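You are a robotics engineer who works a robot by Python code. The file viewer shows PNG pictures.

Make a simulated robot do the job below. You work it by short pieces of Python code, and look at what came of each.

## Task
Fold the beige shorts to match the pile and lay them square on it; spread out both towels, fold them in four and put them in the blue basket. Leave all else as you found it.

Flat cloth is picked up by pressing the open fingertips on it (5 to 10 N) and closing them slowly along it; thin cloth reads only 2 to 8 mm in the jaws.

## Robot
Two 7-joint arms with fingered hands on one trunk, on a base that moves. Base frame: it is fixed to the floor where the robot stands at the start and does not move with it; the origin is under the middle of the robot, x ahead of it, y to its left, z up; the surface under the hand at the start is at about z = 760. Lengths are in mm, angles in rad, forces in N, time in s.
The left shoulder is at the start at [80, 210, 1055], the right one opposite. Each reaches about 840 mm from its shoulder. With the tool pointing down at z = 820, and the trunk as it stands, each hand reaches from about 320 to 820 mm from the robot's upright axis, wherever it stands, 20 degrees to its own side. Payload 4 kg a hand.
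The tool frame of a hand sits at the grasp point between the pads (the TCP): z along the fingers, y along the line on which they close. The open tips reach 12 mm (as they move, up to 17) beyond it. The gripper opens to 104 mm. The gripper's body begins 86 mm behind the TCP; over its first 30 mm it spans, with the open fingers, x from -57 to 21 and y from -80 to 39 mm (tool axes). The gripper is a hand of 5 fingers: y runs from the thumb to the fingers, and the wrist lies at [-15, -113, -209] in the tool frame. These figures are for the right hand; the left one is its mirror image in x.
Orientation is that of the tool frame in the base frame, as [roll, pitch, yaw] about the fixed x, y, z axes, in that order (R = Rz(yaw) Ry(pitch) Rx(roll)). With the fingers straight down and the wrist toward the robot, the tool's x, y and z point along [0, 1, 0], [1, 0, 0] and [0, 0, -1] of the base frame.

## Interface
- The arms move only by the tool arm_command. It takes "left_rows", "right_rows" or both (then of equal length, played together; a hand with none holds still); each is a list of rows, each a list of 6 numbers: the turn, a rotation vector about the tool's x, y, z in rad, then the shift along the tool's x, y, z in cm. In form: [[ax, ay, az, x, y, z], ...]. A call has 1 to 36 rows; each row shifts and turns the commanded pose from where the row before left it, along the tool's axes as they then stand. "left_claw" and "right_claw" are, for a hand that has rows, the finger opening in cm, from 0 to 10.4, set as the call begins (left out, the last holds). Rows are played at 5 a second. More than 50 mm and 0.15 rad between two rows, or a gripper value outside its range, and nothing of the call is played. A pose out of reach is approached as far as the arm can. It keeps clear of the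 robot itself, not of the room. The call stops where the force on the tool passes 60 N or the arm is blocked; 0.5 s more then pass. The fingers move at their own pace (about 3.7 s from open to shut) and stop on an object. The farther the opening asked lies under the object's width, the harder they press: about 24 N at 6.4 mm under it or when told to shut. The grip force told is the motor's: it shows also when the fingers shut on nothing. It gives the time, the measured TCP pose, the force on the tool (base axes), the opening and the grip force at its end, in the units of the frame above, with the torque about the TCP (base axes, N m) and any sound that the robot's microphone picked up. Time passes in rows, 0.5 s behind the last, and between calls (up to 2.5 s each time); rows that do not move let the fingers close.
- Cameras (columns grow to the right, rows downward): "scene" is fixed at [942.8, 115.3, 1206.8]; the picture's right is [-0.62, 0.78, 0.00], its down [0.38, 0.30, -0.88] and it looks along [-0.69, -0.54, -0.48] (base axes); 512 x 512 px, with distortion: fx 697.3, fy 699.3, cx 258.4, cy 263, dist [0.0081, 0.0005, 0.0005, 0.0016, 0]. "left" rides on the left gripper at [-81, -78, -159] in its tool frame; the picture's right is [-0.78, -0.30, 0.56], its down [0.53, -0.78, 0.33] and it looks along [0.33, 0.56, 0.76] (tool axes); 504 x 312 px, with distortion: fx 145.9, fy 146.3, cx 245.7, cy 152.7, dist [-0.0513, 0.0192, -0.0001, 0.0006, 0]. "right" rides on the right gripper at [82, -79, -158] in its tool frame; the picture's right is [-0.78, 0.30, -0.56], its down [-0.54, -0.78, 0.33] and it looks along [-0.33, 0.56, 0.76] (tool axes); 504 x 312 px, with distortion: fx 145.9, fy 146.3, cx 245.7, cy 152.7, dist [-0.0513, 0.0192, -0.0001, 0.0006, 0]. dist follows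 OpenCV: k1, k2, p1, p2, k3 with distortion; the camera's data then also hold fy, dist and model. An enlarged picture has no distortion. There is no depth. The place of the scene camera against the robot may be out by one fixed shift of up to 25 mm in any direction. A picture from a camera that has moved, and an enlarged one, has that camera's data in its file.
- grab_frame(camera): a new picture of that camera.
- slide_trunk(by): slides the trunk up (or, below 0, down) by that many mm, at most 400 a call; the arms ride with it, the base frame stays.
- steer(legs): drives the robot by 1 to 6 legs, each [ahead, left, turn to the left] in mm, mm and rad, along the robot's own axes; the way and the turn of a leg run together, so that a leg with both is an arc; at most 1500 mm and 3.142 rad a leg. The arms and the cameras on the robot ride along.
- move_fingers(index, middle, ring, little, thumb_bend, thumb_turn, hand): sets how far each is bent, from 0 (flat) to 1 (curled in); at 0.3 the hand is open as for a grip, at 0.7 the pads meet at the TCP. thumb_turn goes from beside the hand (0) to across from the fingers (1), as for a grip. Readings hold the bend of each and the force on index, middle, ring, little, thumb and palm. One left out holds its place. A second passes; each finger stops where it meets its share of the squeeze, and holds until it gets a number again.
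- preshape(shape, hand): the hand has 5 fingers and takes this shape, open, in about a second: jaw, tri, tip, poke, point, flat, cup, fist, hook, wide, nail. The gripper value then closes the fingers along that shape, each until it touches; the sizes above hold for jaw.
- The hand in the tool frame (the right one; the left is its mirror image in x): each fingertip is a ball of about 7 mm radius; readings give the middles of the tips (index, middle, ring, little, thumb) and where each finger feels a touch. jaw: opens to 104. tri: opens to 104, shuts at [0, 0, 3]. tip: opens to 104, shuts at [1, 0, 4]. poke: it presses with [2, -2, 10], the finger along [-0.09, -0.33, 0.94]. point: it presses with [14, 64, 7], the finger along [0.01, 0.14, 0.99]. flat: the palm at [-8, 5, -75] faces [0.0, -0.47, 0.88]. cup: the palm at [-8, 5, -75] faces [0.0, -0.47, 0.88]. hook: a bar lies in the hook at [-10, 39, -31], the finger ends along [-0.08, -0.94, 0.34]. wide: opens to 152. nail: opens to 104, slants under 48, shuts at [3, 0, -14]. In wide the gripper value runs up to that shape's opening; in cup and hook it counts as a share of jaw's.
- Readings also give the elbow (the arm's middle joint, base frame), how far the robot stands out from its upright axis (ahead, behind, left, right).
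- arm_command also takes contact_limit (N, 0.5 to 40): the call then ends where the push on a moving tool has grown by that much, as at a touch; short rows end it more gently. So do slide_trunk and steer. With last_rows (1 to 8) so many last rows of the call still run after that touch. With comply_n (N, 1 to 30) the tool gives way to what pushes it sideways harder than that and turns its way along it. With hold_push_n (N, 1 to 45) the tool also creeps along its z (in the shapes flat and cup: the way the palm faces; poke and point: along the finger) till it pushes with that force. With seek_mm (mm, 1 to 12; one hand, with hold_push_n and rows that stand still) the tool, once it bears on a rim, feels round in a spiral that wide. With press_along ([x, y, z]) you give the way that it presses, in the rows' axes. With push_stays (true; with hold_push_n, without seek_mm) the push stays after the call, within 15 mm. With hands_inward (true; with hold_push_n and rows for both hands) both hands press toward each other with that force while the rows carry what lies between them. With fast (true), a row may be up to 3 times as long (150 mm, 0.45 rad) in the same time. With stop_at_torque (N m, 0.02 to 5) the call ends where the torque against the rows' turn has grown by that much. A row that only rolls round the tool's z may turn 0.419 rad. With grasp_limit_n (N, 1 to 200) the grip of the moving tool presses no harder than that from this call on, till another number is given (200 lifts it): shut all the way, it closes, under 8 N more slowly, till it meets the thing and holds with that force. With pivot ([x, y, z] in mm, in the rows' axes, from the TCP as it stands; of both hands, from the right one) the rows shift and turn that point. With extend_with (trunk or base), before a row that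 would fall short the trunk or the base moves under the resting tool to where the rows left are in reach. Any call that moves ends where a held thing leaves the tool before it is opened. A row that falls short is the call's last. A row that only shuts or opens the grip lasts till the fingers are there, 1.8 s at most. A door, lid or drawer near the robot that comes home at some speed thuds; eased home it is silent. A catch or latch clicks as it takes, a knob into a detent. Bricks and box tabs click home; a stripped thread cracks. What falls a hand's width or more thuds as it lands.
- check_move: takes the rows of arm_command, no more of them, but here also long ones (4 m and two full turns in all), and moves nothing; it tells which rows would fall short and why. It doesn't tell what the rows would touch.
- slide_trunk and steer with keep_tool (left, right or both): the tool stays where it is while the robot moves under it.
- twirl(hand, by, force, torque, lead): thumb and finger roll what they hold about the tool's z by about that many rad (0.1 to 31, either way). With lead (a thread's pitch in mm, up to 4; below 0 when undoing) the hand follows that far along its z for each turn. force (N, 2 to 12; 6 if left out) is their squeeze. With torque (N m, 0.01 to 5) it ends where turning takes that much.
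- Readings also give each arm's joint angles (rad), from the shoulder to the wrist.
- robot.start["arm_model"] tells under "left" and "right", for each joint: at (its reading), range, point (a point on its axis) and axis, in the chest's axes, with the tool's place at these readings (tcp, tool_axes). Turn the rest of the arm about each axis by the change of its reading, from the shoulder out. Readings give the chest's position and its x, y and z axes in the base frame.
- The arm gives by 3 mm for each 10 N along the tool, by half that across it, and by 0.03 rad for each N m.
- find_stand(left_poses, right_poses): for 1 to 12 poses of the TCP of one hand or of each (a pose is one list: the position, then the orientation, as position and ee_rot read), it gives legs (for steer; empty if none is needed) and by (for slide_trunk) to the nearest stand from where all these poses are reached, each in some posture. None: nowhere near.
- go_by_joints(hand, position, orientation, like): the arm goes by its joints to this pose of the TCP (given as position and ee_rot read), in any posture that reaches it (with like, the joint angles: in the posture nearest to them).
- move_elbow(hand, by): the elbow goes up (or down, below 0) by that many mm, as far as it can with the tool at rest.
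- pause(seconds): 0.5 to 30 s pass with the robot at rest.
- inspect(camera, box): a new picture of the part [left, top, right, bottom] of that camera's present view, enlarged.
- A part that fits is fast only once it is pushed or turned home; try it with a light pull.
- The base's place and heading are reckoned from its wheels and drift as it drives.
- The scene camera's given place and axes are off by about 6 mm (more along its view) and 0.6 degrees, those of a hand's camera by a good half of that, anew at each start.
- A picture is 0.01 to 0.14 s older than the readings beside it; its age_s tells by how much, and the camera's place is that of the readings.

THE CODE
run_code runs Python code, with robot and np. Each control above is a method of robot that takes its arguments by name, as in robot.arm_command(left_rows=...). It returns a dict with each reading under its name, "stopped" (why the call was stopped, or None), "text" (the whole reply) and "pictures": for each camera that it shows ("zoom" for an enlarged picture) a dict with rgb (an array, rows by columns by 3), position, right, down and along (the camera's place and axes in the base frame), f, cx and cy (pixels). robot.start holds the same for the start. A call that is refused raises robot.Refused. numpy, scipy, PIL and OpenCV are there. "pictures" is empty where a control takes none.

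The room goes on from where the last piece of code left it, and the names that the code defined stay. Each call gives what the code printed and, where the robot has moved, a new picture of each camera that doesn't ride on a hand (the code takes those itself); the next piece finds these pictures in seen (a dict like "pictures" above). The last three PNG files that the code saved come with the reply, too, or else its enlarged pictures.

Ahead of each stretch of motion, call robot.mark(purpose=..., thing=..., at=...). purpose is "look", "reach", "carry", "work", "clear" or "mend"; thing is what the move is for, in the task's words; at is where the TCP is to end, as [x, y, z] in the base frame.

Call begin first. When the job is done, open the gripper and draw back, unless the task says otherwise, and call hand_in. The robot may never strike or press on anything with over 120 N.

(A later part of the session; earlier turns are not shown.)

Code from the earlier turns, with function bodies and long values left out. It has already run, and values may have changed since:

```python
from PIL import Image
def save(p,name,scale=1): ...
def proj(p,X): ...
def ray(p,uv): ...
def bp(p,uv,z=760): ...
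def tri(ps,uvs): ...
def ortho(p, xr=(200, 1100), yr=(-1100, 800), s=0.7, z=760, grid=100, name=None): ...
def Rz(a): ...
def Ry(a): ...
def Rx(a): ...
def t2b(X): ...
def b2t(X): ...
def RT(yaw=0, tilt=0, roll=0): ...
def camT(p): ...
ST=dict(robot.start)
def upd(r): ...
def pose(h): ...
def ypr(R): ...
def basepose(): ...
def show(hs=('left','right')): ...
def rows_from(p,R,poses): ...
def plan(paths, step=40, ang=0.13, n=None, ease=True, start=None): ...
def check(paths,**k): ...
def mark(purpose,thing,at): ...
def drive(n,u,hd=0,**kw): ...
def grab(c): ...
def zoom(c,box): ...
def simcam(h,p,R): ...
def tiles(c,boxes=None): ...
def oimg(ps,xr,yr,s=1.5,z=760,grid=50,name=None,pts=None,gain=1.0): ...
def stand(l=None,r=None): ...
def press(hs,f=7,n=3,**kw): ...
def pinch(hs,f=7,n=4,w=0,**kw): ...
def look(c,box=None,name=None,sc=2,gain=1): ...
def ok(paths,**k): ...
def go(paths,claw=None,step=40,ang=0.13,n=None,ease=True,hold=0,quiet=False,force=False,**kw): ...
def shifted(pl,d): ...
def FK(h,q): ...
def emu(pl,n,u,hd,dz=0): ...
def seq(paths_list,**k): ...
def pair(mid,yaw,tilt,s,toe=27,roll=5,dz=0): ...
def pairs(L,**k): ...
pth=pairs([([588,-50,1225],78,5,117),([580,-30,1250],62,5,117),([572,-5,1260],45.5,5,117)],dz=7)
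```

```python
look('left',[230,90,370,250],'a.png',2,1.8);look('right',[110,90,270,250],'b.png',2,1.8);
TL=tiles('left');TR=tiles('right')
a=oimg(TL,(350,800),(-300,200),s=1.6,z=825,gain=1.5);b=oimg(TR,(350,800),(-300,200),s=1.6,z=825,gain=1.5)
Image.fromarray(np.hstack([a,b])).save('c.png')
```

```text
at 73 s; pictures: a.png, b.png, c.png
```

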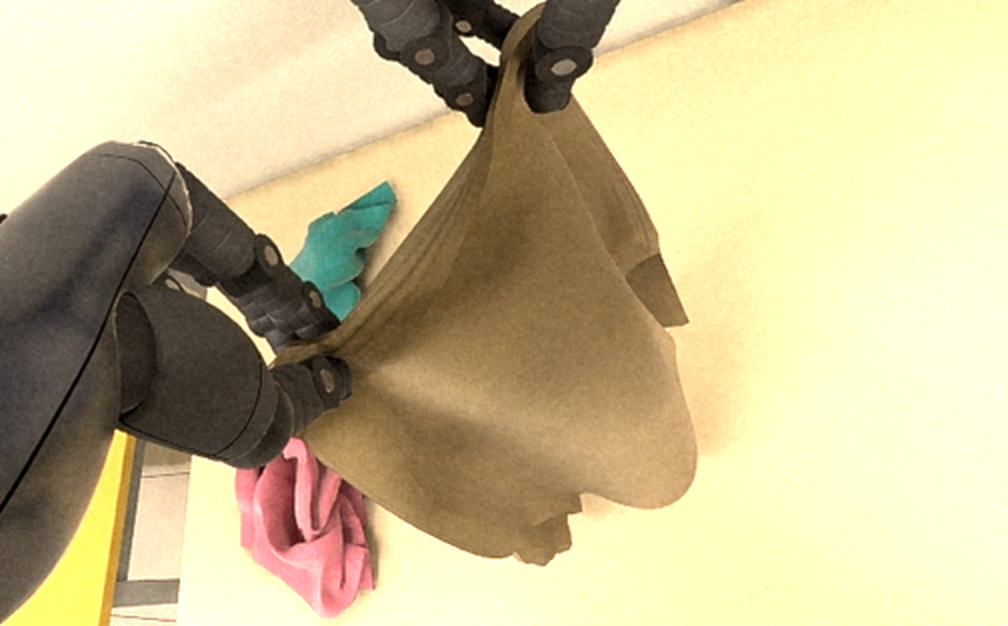

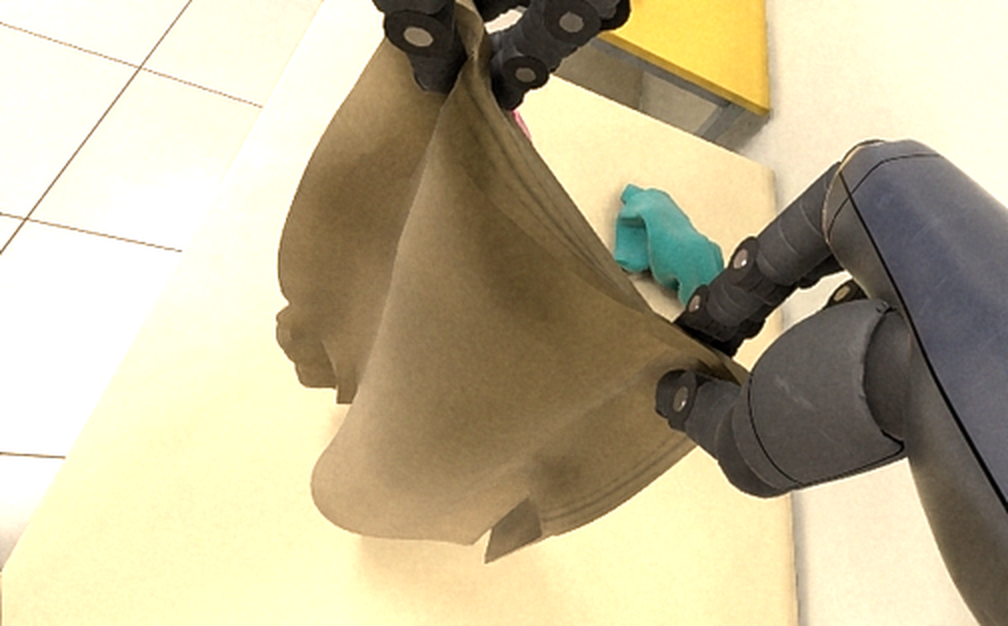

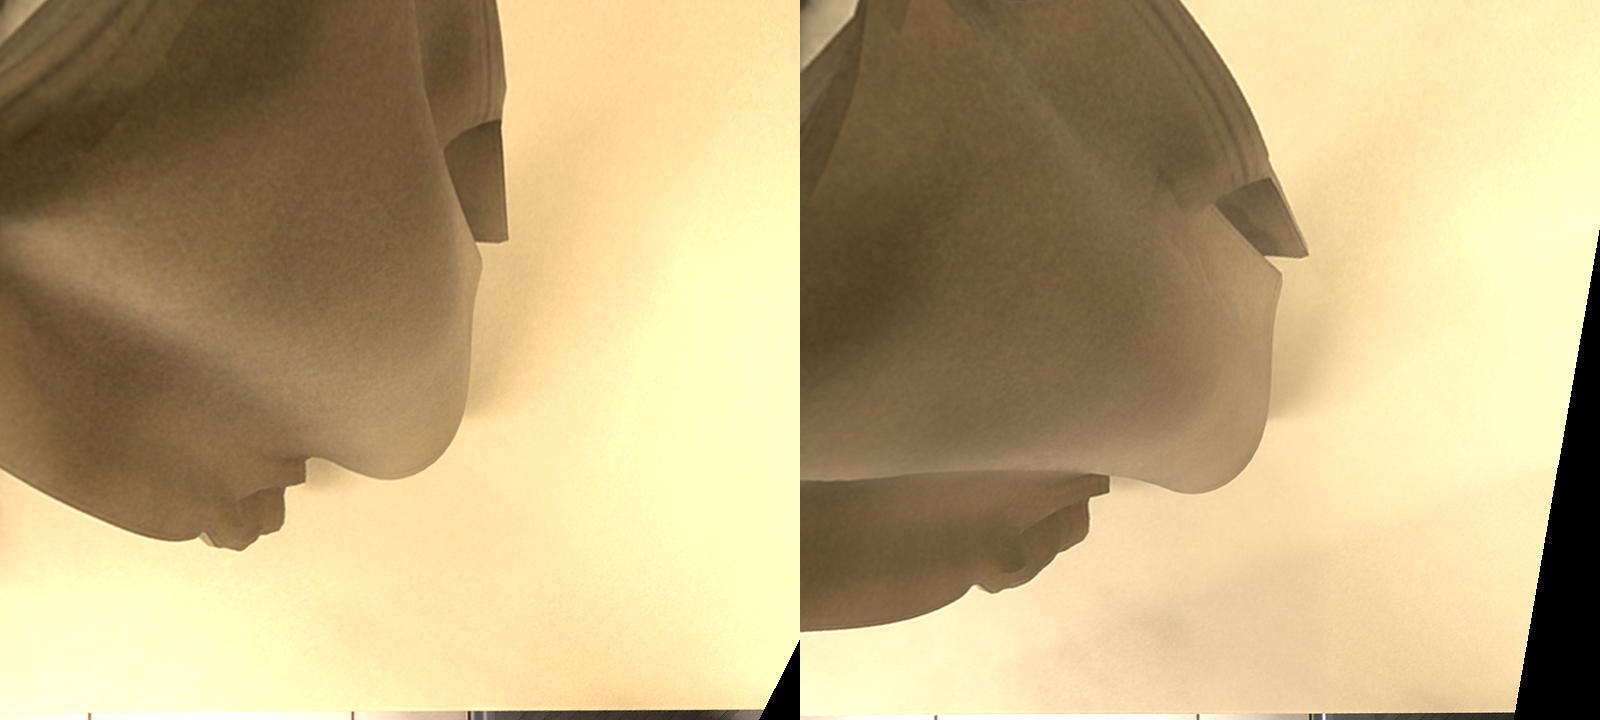

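```python
SC=grab('scene')
print('desk legs',bp(SC,[(287,133),(481,216)],z=0).round(), 'wall',bp(SC,[(140,150),(310,113),(450,170)],z=0).round())
def mid(): return (pose('left')[0]+pose('right')[0])/2
mark('carry','beige shorts',[255,-980,1257])
r=drive(-262,-962,4.5)
print(mid())
TL=tiles('left');TR=tiles('right')
a=oimg(TL,(200,900),(-1150,-600),s=1.4,z=785,gain=1.2);b=oimg(TR,(200,900),(-1150,-600),s=1.4,z=785,gain=1.2)
Image.fromarray(np.hstack([a,b])).save('c.png'); save(TL[0],'a.png',2); save(TR[0],'b.png',2)
```

```text
desk legs [[-1435. -2538.     0.]
 [-1409. -1213.     0.]] wall [[ -652. -2767.     0.]
 [-1779. -2754.     0.]
 [-1716. -1636.     0.]]
leg [-687.461 -345.582   -0.715]
t 77.6 stopped None base [-259. -974.] 5.7 chest z 1423.1
  left [ 249.5 -867.  1265.5] [-21.6   4.5  -2.7] F [ 1.2 -4.  -2.2] w 0.0 gf 24.2 [0.1, 0.1, 0.0, 0.0, 0.1, 0.0] elb [  -52. -1015.  1384.]
  right [ 264.5 -985.5 1258.2] [33.   4.8  2.6] F [-2.3  1.8 -0.9] w 0.0 gf 23.9 [0.0, 0.0, 0.0, 0.1, 0.1, 0.0] elb [   78. -1353.  1378.]
[ 256.99572288 -926.25938641 1261.85      ]
at 80 s; pictures: scene, c.png, a.png, b.png
```

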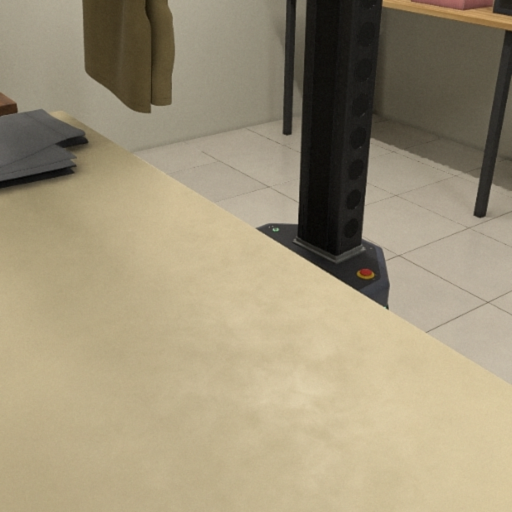

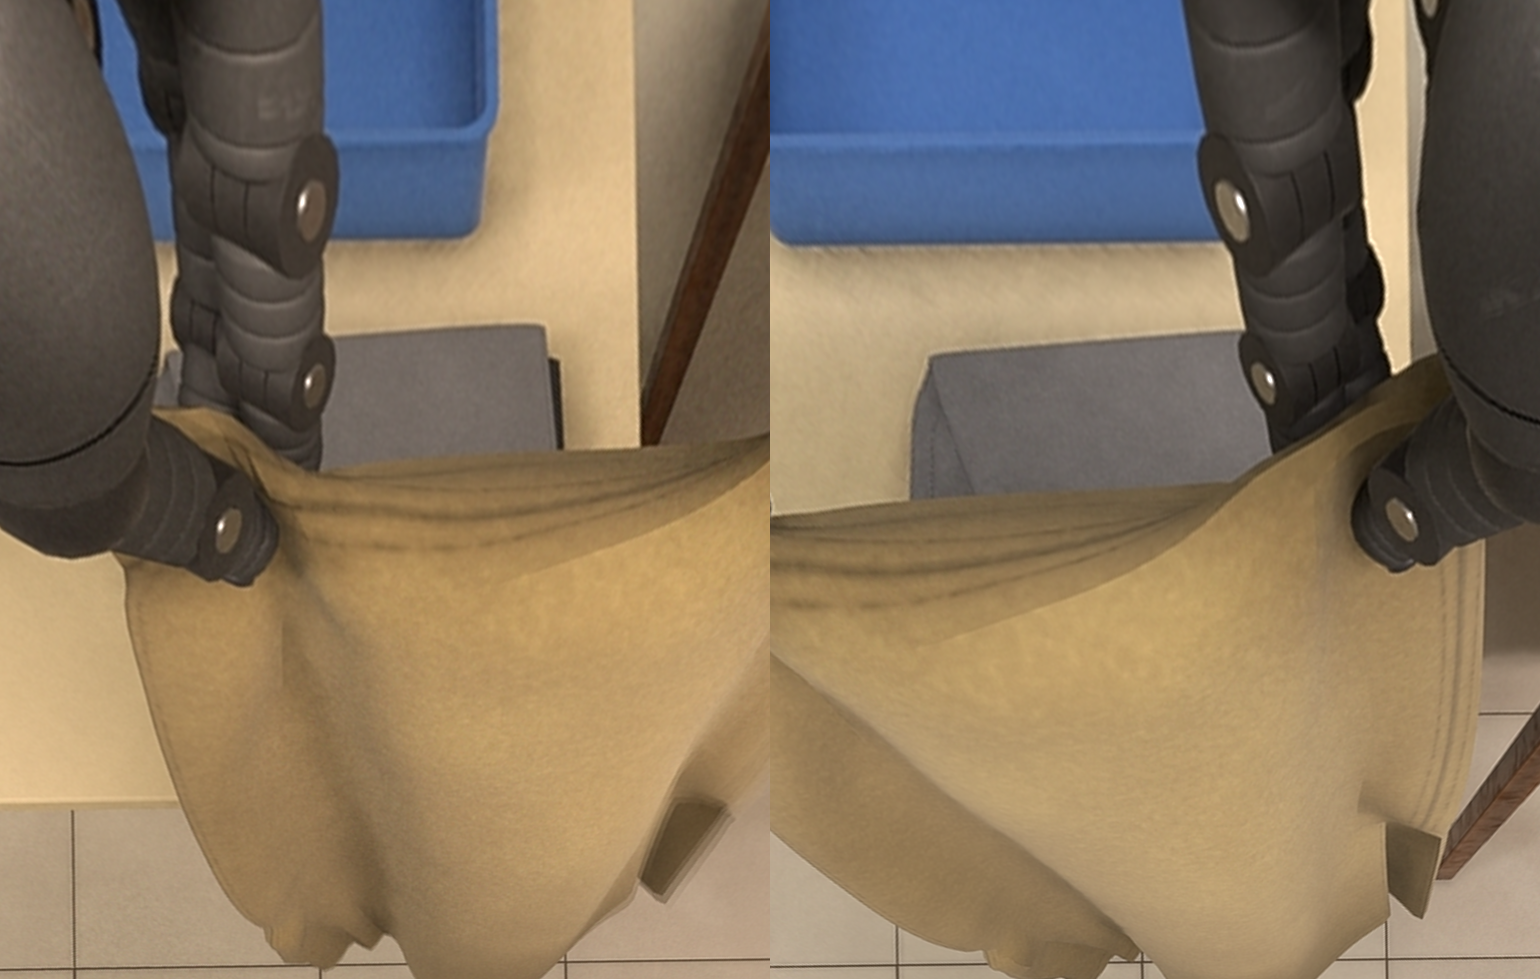

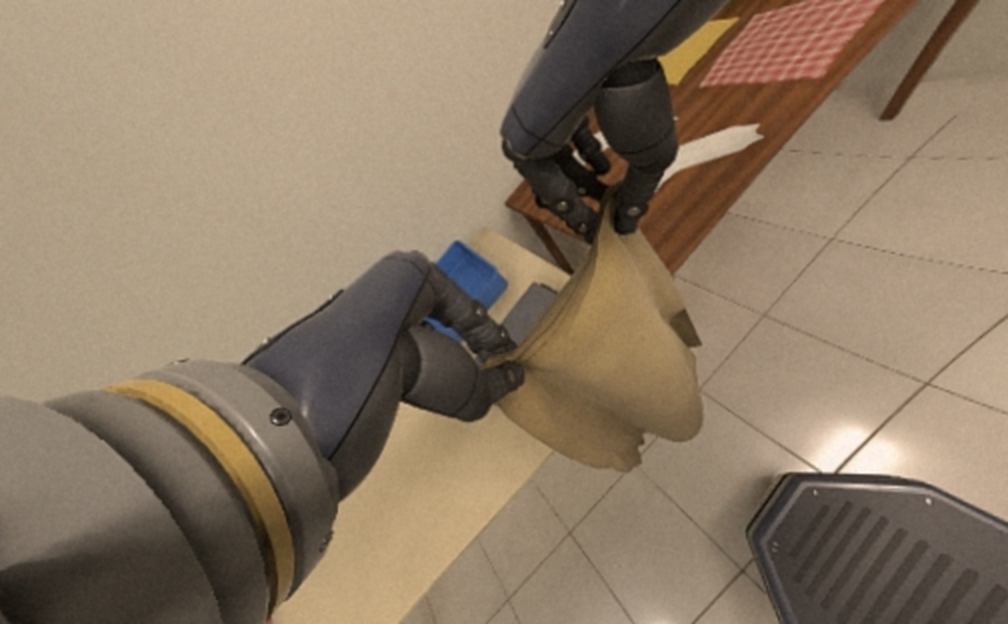

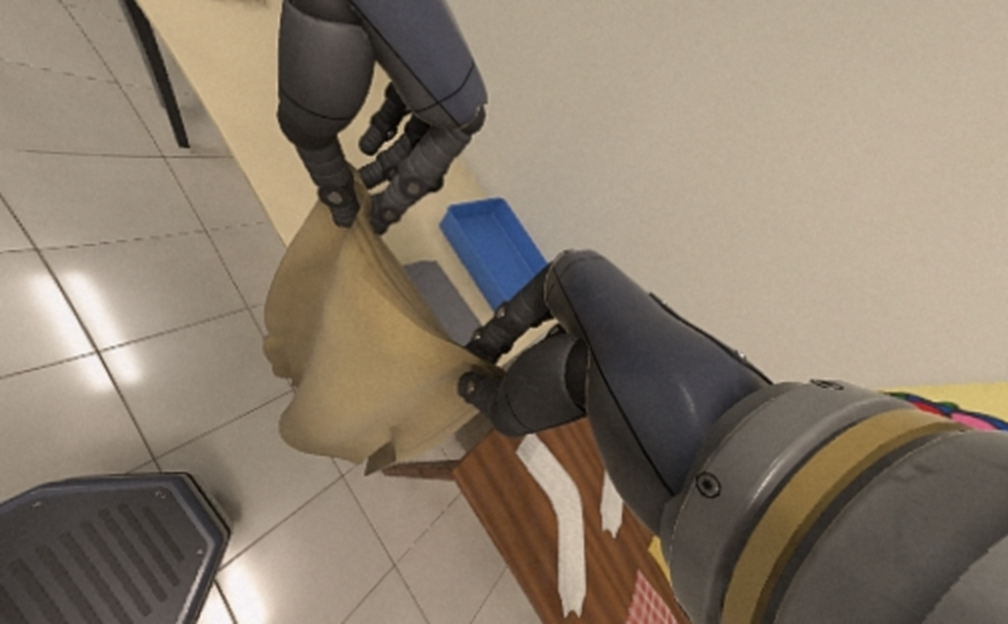

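```python
SC=look('scene',[40,0,220,180],'a.png',1.6,1.5)
S0=grab('scene')
for uv in [(85,70),(135,110),(172,103)]:
    d=ray(S0,np.array([uv]))[0];o=S0['position']
    print(uv,[np.round(o+d*(u-o[1])/d[1]).tolist() for u in (-850,-950,-1050)])
P1=pairs([([300,-915,935],4.5,15,117),([420,-905,950],4.5,15,117),([500,-898,985],4.5,15,117)],dz=7)
print(seq([emu(P1,-259,-974,5.7,-300)]))
P2=pairs([([600,-890,1030],4.5,10,117),([700,-882,1060],4.5,5,117),([680,-884,1010],4.5,15,117),([560,-894,900],4.5,30,117),([440,-903,820],4.5,40,117)],dz=7)
print(seq([emu(P2,-20,-950,5.7,-300)]))
```

```text
(85, 70) [[380.0, -850.0, 910.0], [339.0, -950.0, 885.0], [298.0, -1050.0, 861.0]]
(135, 110) [[287.0, -850.0, 820.0], [239.0, -950.0, 789.0], [190.0, -1050.0, 757.0]]
(172, 103) [[205.0, -850.0, 820.0], [150.0, -950.0, 789.0], [94.0, -1050.0, 757.0]]
every row is in reach 
every row is in reach
at 80 s; pictures: scene, a.png
```

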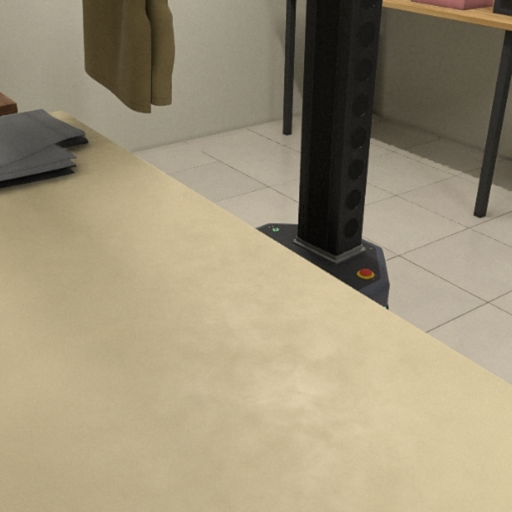

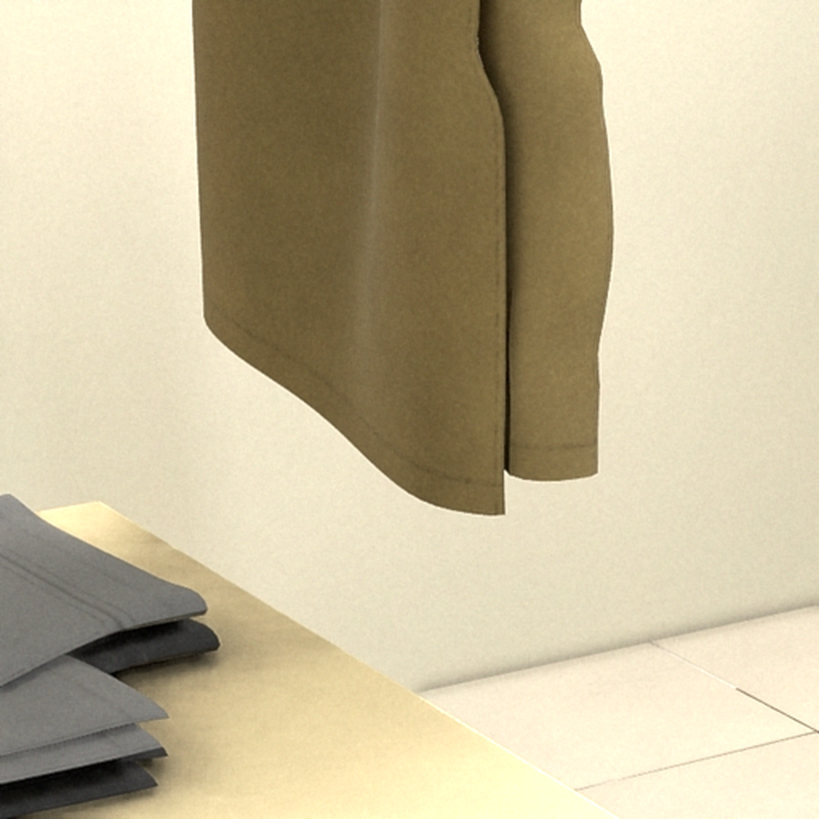

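```python
mark('carry','beige shorts',[520,-965,908])
r=upd(robot.slide_trunk(by=-350)); show()
look('scene',[0,40,300,340],'c.png',1.6,1.4)
r=drive(-5,-950,5.0)
print(mid())
look('scene',[0,0,240,240],'a.png',1.6,1.4); look('left',None,'b.png')
```

```text
t 85.0 stopped None base [-259. -974.] 5.7 chest z 1072.6
  left [ 249.1 -866.3  915.6] [-21.5   4.5  -2.7] F [ 0.3 -2.2 -1.2] w 0.0 gf 23.8 [0.0, 0.0, 0.0, 0.0, 0.1, 0.0] elb [  -53. -1016.  1035.]
  right [ 264.6 -984.2  908.5] [33.   4.7  2.6] F [-2.7  3.  -1.4] w 0.0 gf 23.8 [0.0, 0.0, 0.0, 0.0, 0.0, 0.1] elb [   79. -1351.  1028.]
leg [ 2.55236e+02 -1.49000e-01 -1.30000e-02]
t 87.7 stopped None base [  -2. -949.] 4.9 chest z 1072.7
  left [ 505.1 -849.   916.6] [-22.2   4.5  -2.7] F [ 0.9 -3.6 -0.7] w 0.0 gf 24.1 [0.0, 0.0, 0.0, 0.0, 0.0, 0.0] elb [ 203. -994. 1035.]
  right [ 519.2 -967.2  909.3] [32.3  4.8  2.5] F [-1.8  2.4  0.3] w 0.0 gf 24.1 [0.0, 0.0, 0.0, 0.1, 0.0, 0.0] elb [  331. -1332.  1028.]
[ 512.14571609 -908.09332009  912.95      ]
at 88 s; pictures: scene, c.png, a.png, b.png
```

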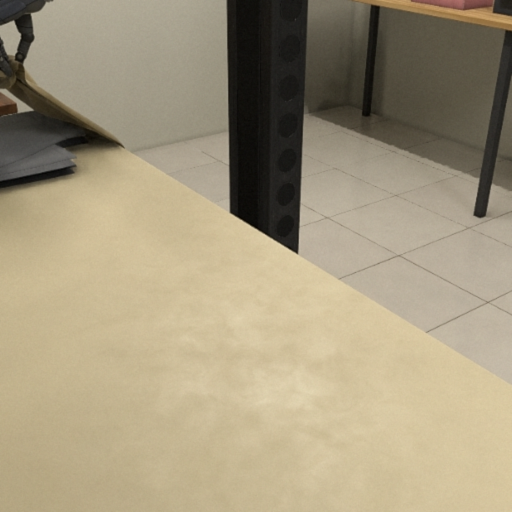

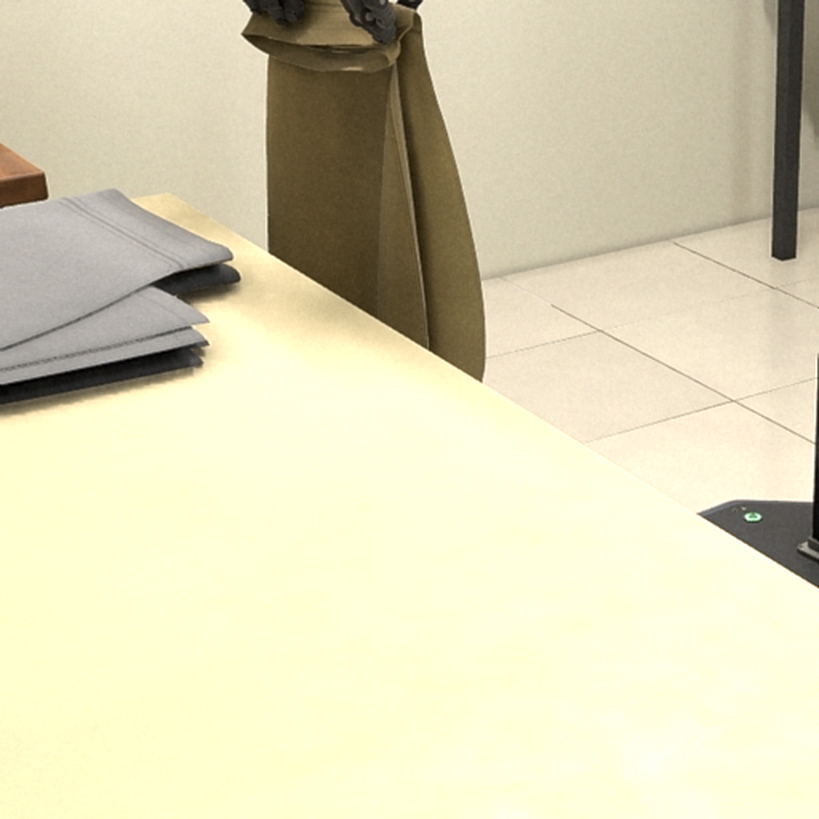

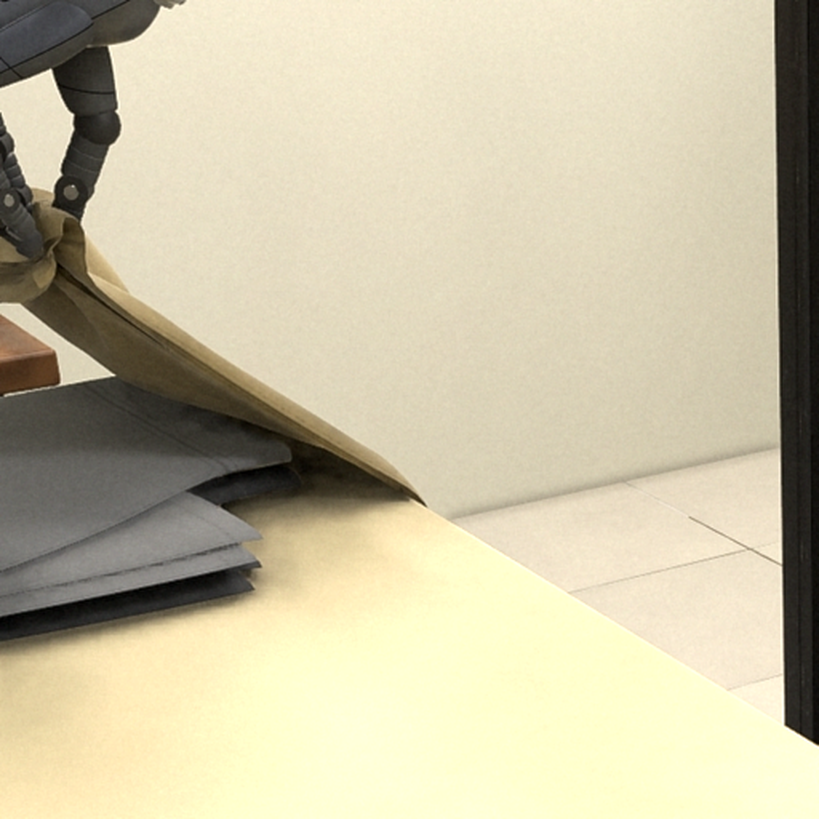

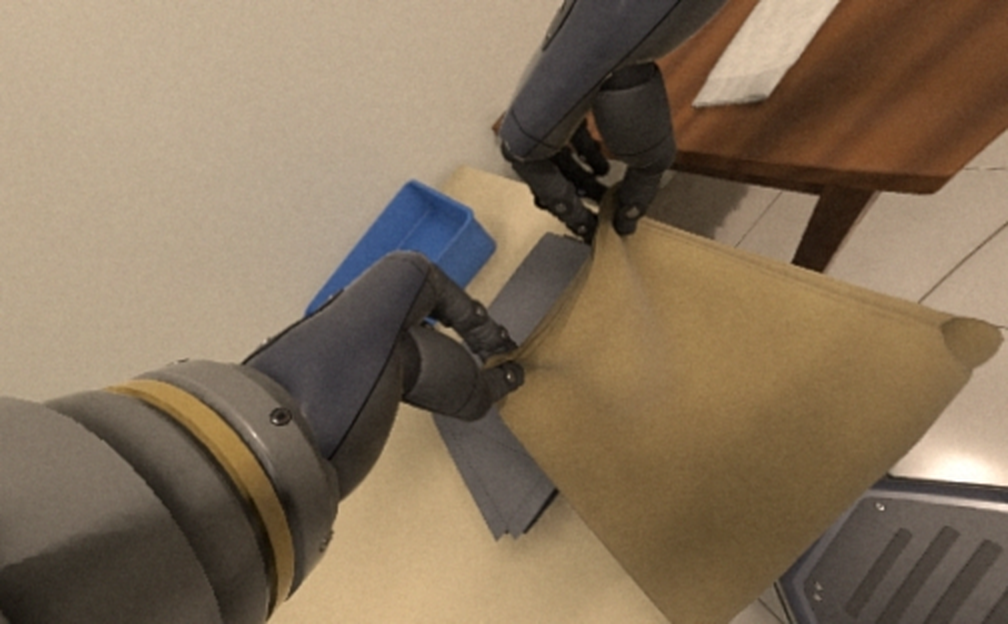

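```python
mark('carry','beige shorts',[690,-950,1005])
r=go(pairs([([600,-899,950],5,8,117),([685,-891,1010],5,10,117)],dz=7),step=20)
def two(xr,yr,z,s=1.4,name='c.png',gain=1.2,grid=50):
    global TL,TR
    TL=tiles('left');TR=tiles('right')
    a=oimg(TL,xr,yr,s=s,z=z,gain=gain,grid=grid);b=oimg(TR,xr,yr,s=s,z=z,gain=gain,grid=grid)
    Image.fromarray(np.hstack([a,b])).save(name)
two((280,830),(-1100,-600),790,s=1.5)
look('scene',[0,20,200,220],'a.png',1.6,1.4); save(TL[0],'b.png',2)
```

```text
t 91.5 stopped None base [  -2. -949.] 4.9 chest z 1073.7
  left [ 681.7 -832.6 1012.3] [-22.5   9.2  -0.6] F [-0.7 -1.6 -1. ] w 0.0 gf 23.4 [0.0, 0.1, 0.0, 0.0, 0.0, 0.0] elb [ 306. -904. 1100.]
  right [ 693.  -948.5 1005.5] [32.4  8.8  0.4] F [-1.9  0.5 -1.5] w 0.0 gf 24.5 [0.1, 0.0, 0.1, 0.1, 0.0, 0.0] elb [  382. -1241.  1086.]
at 92 s; pictures: scene, c.png, a.png, b.png
```

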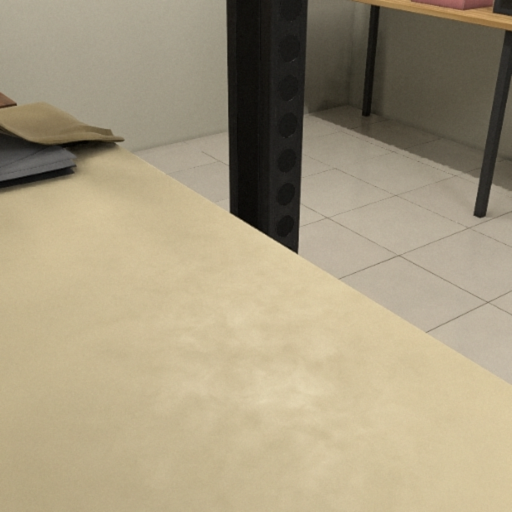

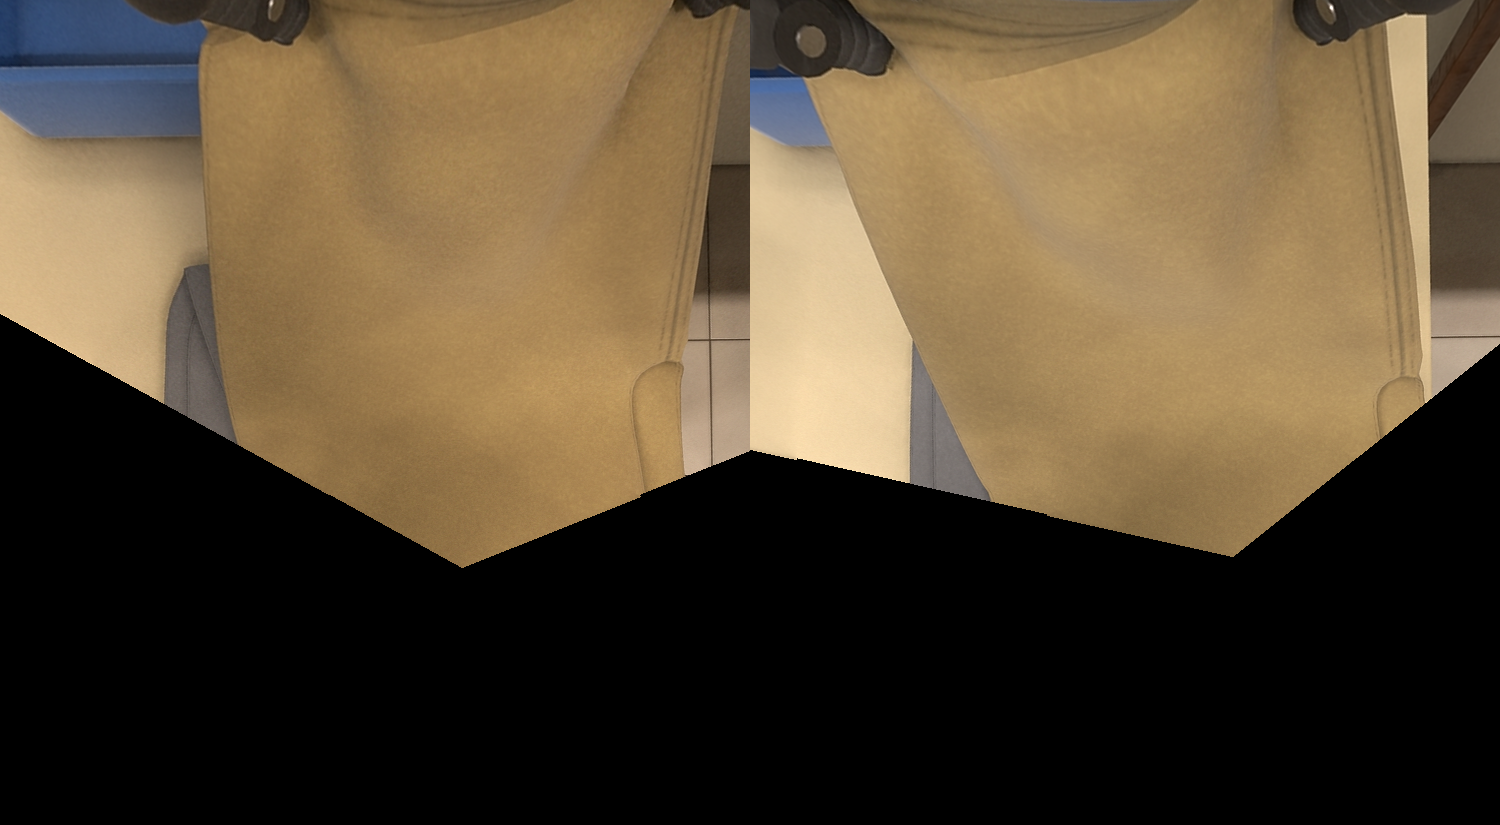

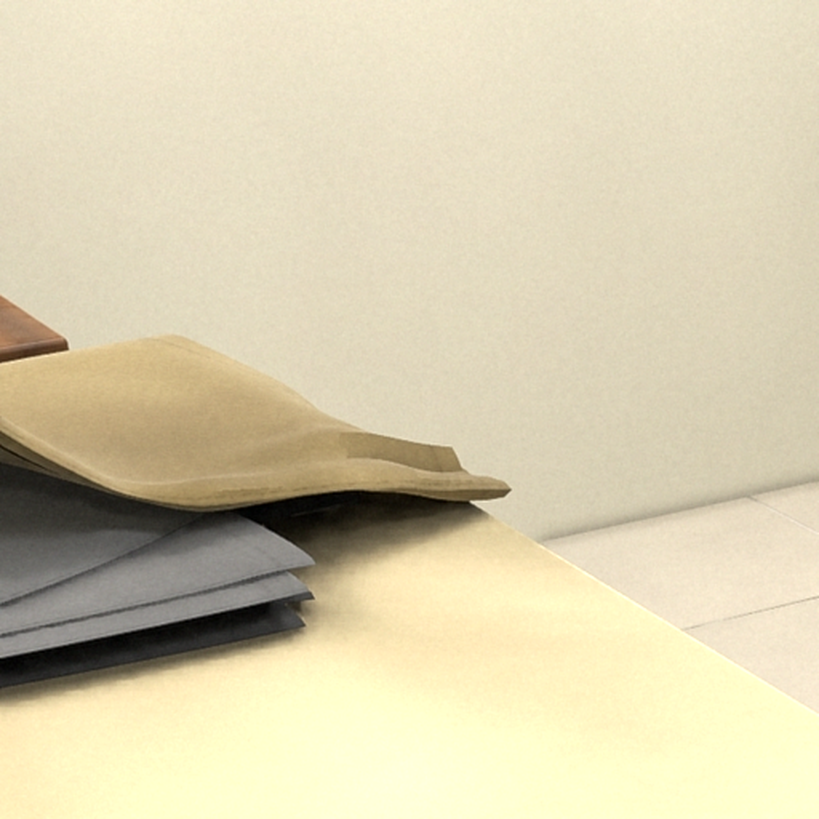

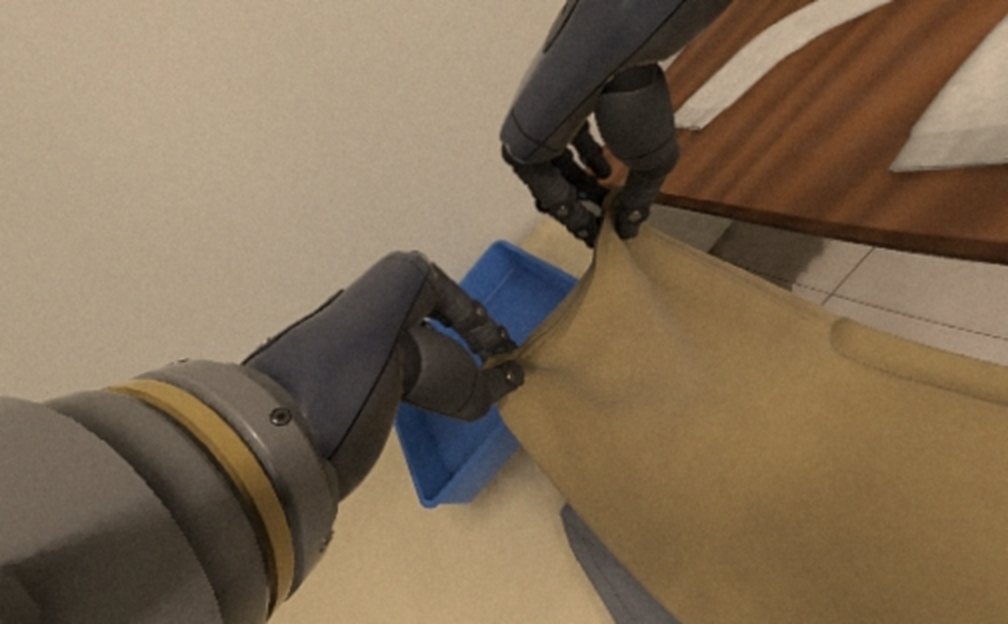

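```python
mark('carry','beige shorts',[778,-942,1035])
pth=pairs([([722,-887,1045],1.5,-3,115)],dz=24)
r=go(pth,step=15)
r=drive(58,-944,4.9)
print(mid())
two((280,830),(-1100,-600),792,s=1.5)
look('scene',[0,60,140,200],'a.png',1.6,1.4); save(TL[0],'b.png',2)
```

```text
Traceback (most recent call last):
  File "code38", line 4, in <module>
    r=go(pth,step=15)
  File "code17", line 9, in go
    if not g and not force: raise RuntimeError('NOT MOVED: '+t)
                            ^^^^^^^^^^^^^^^^^^^^^^^^^^^^^^^^^^^
RuntimeError: NOT MOVED: left hand would fall short: row 5 (row 5: joint 4 at its end (1 is at the shoulder); short by 7.0 mm and 0.017 rad; the last pose is in reach with the trunk moved by 50.0 mm; with extend_with the robot looks for a place from which the rows are in reach)
left
at 92 s; pictures: scene
```

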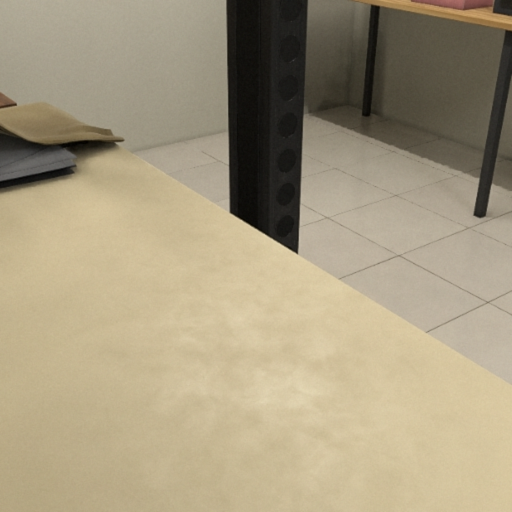

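```python
def two(xr,yr,z,s=1.4,name='c.png',gain=1.2,grid=50):
    global TL,TR
    TL=tiles('left');TR=tiles('right')
    a=oimg(TL,xr,yr,s=s,z=z,gain=gain,grid=grid);b=oimg(TR,xr,yr,s=s,z=z,gain=gain,grid=grid)
    Image.fromarray(np.hstack([a,b])).save(name)
pth=pairs([([692,-890,1042],1.5,-3,115)],dz=24)
r=go(pth,step=15)
r=drive(78,-942,4.9)
print(mid())
two((280,830),(-1100,-600),792,s=1.5)
look('scene',[0,60,140,200],'a.png',1.6,1.4); save(TL[0],'b.png',2)
```

```text
t 93.6 stopped None base [  -2. -949.] 4.9 chest z 1073.7
  left [ 691.7 -832.7 1054.4] [-25.3  -2.9  -6.3] F [ 0.2 -2.4 -2. ] w 0.0 gf 24.5 [0.0, 0.0, 0.0, 0.0, 0.1, 0.0] elb [ 339. -814. 1152.]
  right [ 693.2 -946.9 1030.5] [28.4 -2.5  6.4] F [-1.3  3.1 -0.8] w 0.0 gf 24.1 [0.0, 0.0, 0.0, 0.0, 0.0, 0.0] elb [  390. -1188.  1121.]
leg [7.9844e+01 0.0000e+00 1.0000e-03]
t 95.5 stopped None base [  81. -941.] 4.8 chest z 1073.7
  left [ 772.1 -824.1 1054.4] [-25.2  -2.8  -6.3] F [ 1.8 -1.7 -2.5] w 0.0 gf 24.5 [0.1, 0.0, 0.0, 0.1, 0.0, 0.1] elb [ 419. -807. 1152.]
  right [ 773.6 -938.4 1030.3] [28.5 -2.5  6.3] F [-1.3  1.7 -0.3] w 0.0 gf 24.5 [0.1, 0.0, 0.0, 0.0, 0.0, 0.0] elb [  472. -1181.  1121.]
[ 772.85887943 -881.21225875 1042.35      ]
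at 96 s; pictures: scene, c.png, a.png, b.png
```

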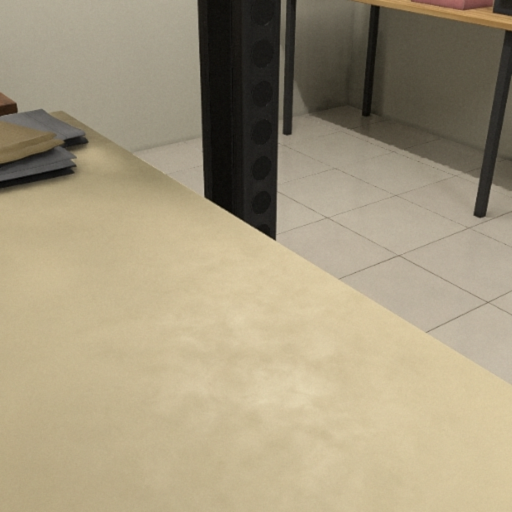

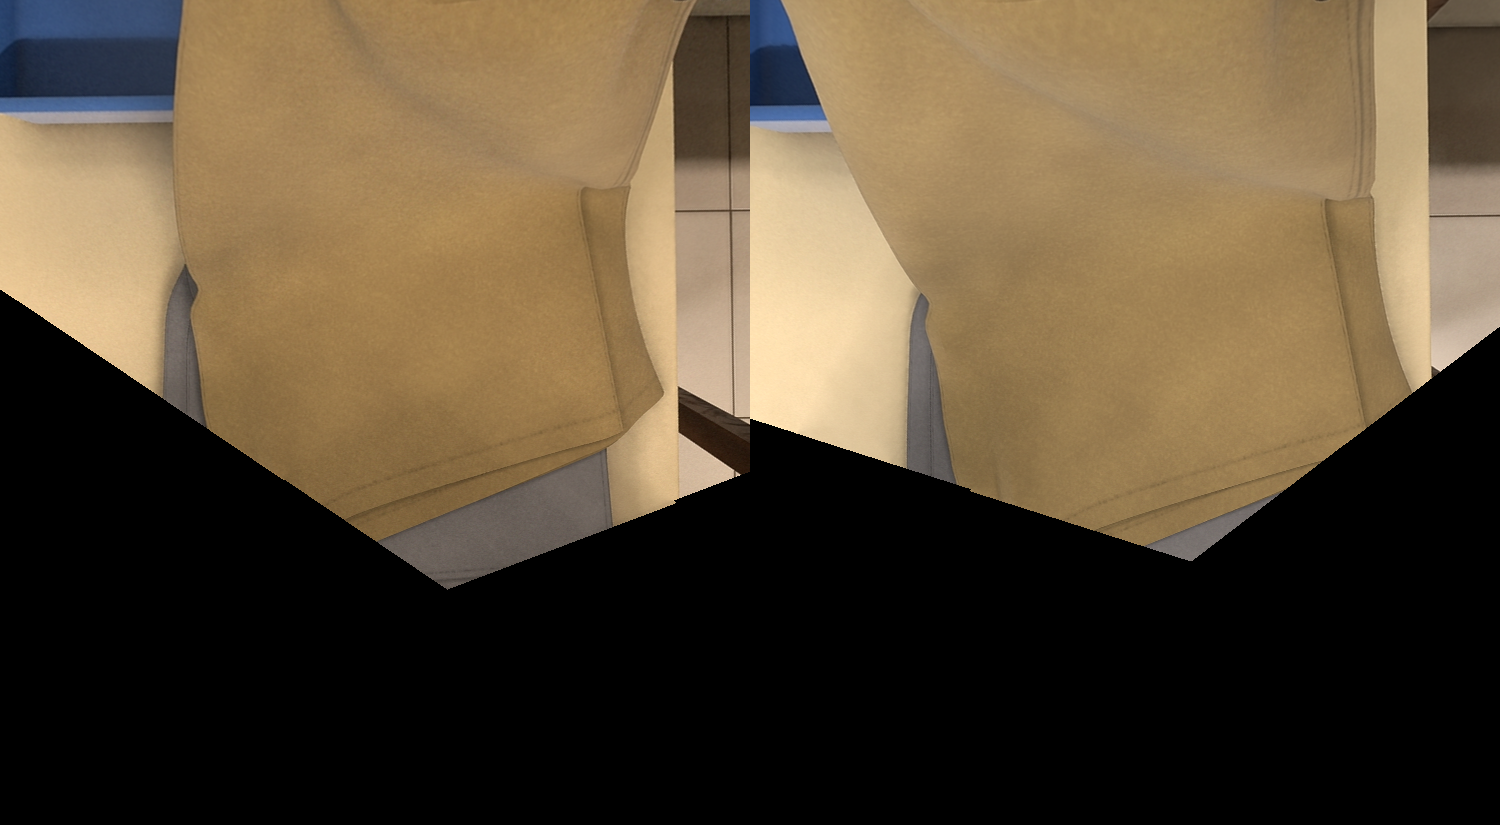

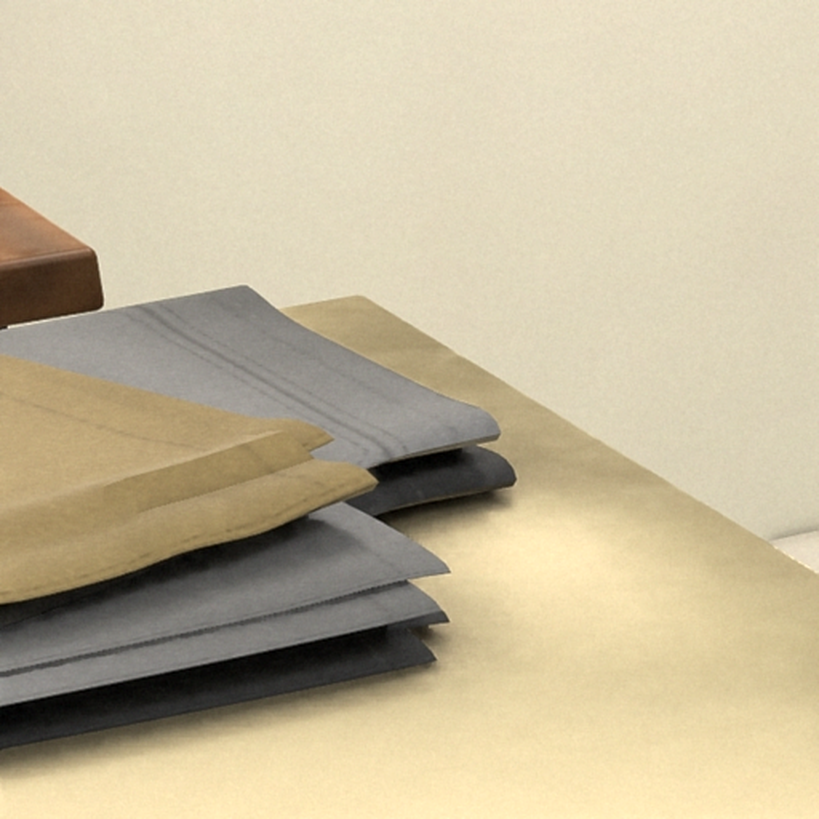

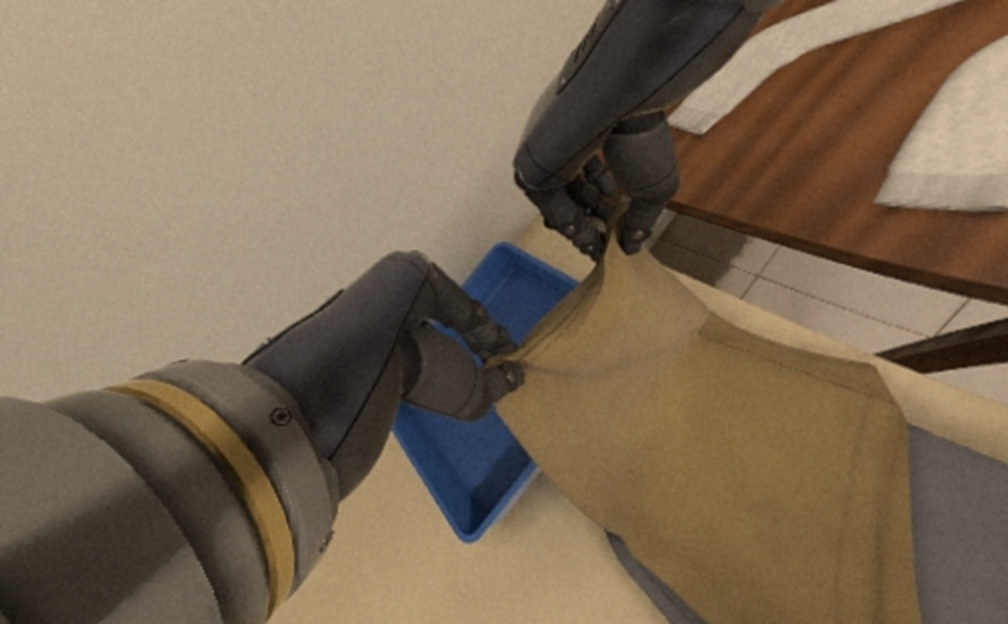

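```python
q=simcam('left',[505.1,-849,916.6],RT(-22.2,4.5,-2.7))
for z in (765,775,790): print(z,bp(q,np.array([(945,320),(1003,335),(970,370),(668,623),(745,623),(560,492)])/2,z).round().tolist())
print('stage2',bp(S0,[(124.5,139.7)],775).round(),bp(S0,[(42,101.8)],797).round(),'stage3',bp(S0,[(64.4,142.9)],790).round())
print('pile legs corner',bp(S0,[(449/5.85,60+573/5.85),(499/5.85,60+437/5.85),(247/5.85,60+287/5.85)],785).round())
```

```text
765 [[357.0, -1062.0, 765.0], [340.0, -1062.0, 765.0], [338.0, -1035.0, 765.0], [351.0, -785.0, 765.0], [329.0, -826.0, 765.0], [455.0, -780.0, 765.0]]
775 [[358.0, -1056.0, 775.0], [342.0, -1056.0, 775.0], [340.0, -1030.0, 775.0], [352.0, -788.0, 775.0], [331.0, -828.0, 775.0], [453.0, -783.0, 775.0]]
790 [[360.0, -1047.0, 790.0], [344.0, -1048.0, 790.0], [342.0, -1023.0, 790.0], [354.0, -793.0, 790.0], [334.0, -831.0, 790.0], [450.0, -788.0, 790.0]]
stage2 [ 326. -826.  775.] [  384. -1095.   797.] stage3 [ 442. -833.  790.]
pile legs corner [[  451.  -758.   785.]
 [  386.  -869.   785.]
 [  389. -1084.   785.]]
at 96 s; pictures: none, as the robot has not moved
```

```python
mark('mend','beige shorts',[250,-950,1240])
pth=pairs([([660,-882,1160],3,3,113),([585,-880,1225],4.5,6,113),([560,-878,1255],4.5,6,113)],dz=29)
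print(ok(pth,step=35))
r=go(pth,step=35)
r=drive(-229,-962,4.5)
print(mid())
TL=tiles('left');TR=tiles('right')
a=oimg(TL,(50,500),(-1150,-650),s=1.5,z=825,gain=1.1);b=oimg(TR,(50,500),(-1150,-650),s=1.5,z=825,gain=1.1)
Image.fromarray(np.hstack([a,b])).save('c.png'); look('scene',[40,0,220,180],'a.png',1.6,1.5); print(TL[0]['position'],TR[0]['position'])
```

```text
(False, "left hand would fall short: row 9, 10 (row 9: the arm would meet the robot's body; short by 20.0 mm and 0.0 rad; the last pose is in reach with the trunk moved by 50.0 mm; with extend_with the robot looks for a place from which the rows are in reach)\nright hand would fall short: row 10 (row 10: the arm would meet the robot's body; short by 6.0 mm and 0.0 rad; the last pose is in reach with the trunk moved by 50.0 mm; with extend_with the robot looks for a place from which the rows are in reach)\nleft ")
Traceback (most recent call last):
  File "code41", line 5, in <module>
    r=go(pth,step=35)
  File "code17", line 9, in go
    if not g and not force: raise RuntimeError('NOT MOVED: '+t)
                            ^^^^^^^^^^^^^^^^^^^^^^^^^^^^^^^^^^^
RuntimeError: NOT MOVED: left hand would fall short: row 9, 10 (row 9: the arm would meet the robot's body; short by 20.0 mm and 0.0 rad; the last pose is in reach with the trunk moved by 50.0 mm; with extend_with the robot looks for a place from which the rows are in reach)
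right hand would fall short: row 10 (row 10: the arm would meet the robot's body; short by 6.0 mm and 0.0 rad; the last pose is in reach with the trunk moved by 50.0 mm; with extend_with the robot looks for a place from which the rows are in reach)
left
at 96 s; pictures: scene
```

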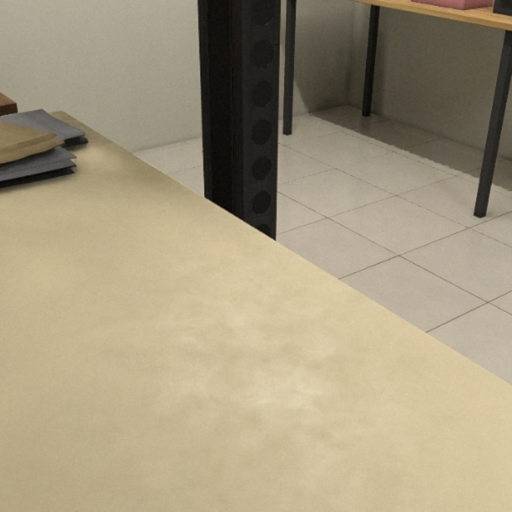

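```python
pth=pairs([([690,-882,1105],3,3,113),([595,-878,1150],4.5,6,113)],dz=29)
r=go(pth,step=35)
r=upd(robot.slide_trunk(by=105))
r=drive(-262,-962,4.5)
print(mid())
TL=tiles('left');TR=tiles('right')
a=oimg(TL,(50,500),(-1150,-650),s=1.5,z=825,gain=1.1);b=oimg(TR,(50,500),(-1150,-650),s=1.5,z=825,gain=1.1)
Image.fromarray(np.hstack([a,b])).save('c.png'); look('scene',[40,0,220,180],'a.png',1.6,1.5); print(TL[0]['position'],TR[0]['position'])
```

```text
t 100.3 stopped None base [  81. -941.] 4.8 chest z 1073.6
  left [ 588.6 -821.6 1163.6] [-22.6   5.4  -2.2] F [ 0.  -2.3 -1.6] w 0.0 gf 24.2 [0.0, 0.1, 0.1, 0.0, 0.1, 0.1] elb [ 389. -568. 1136.]
  right [ 601.2 -933.7 1135.9] [31.6  5.4  2.2] F [ 0.1  0.1 -0.2] w 0.0 gf 24.0 [0.0, 0.1, 0.0, 0.0, 0.1, 0.1] elb [  438. -1263.  1162.]
leg [-3.43258e+02  6.22800e+00 -4.00000e-03]
t 106.1 stopped None base [-260. -968.] 4.8 chest z 1179.4
  left [ 248.8 -847.4 1269.2] [-23.    5.5  -2.1] F [ 1.2 -3.2 -3.2] w 0.0 gf 23.7 [0.0, 0.0, 0.0, 0.0, 0.0, 0.1] elb [  53. -593. 1241.]
  right [ 260.3 -960.  1241.4] [31.4  5.5  2.2] F [-0.1  1.5  0.4] w 0.0 gf 23.8 [0.1, 0.0, 0.0, 0.0, 0.0, 0.0] elb [  114. -1268.  1238.]
[ 254.54174511 -903.68887483 1255.3       ]
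[ 134.86230479 -881.05982132 1420.9       ] [ 142.00996263 -943.53646486 1394.3       ]
at 112 s; pictures: scene, c.png, a.png
```

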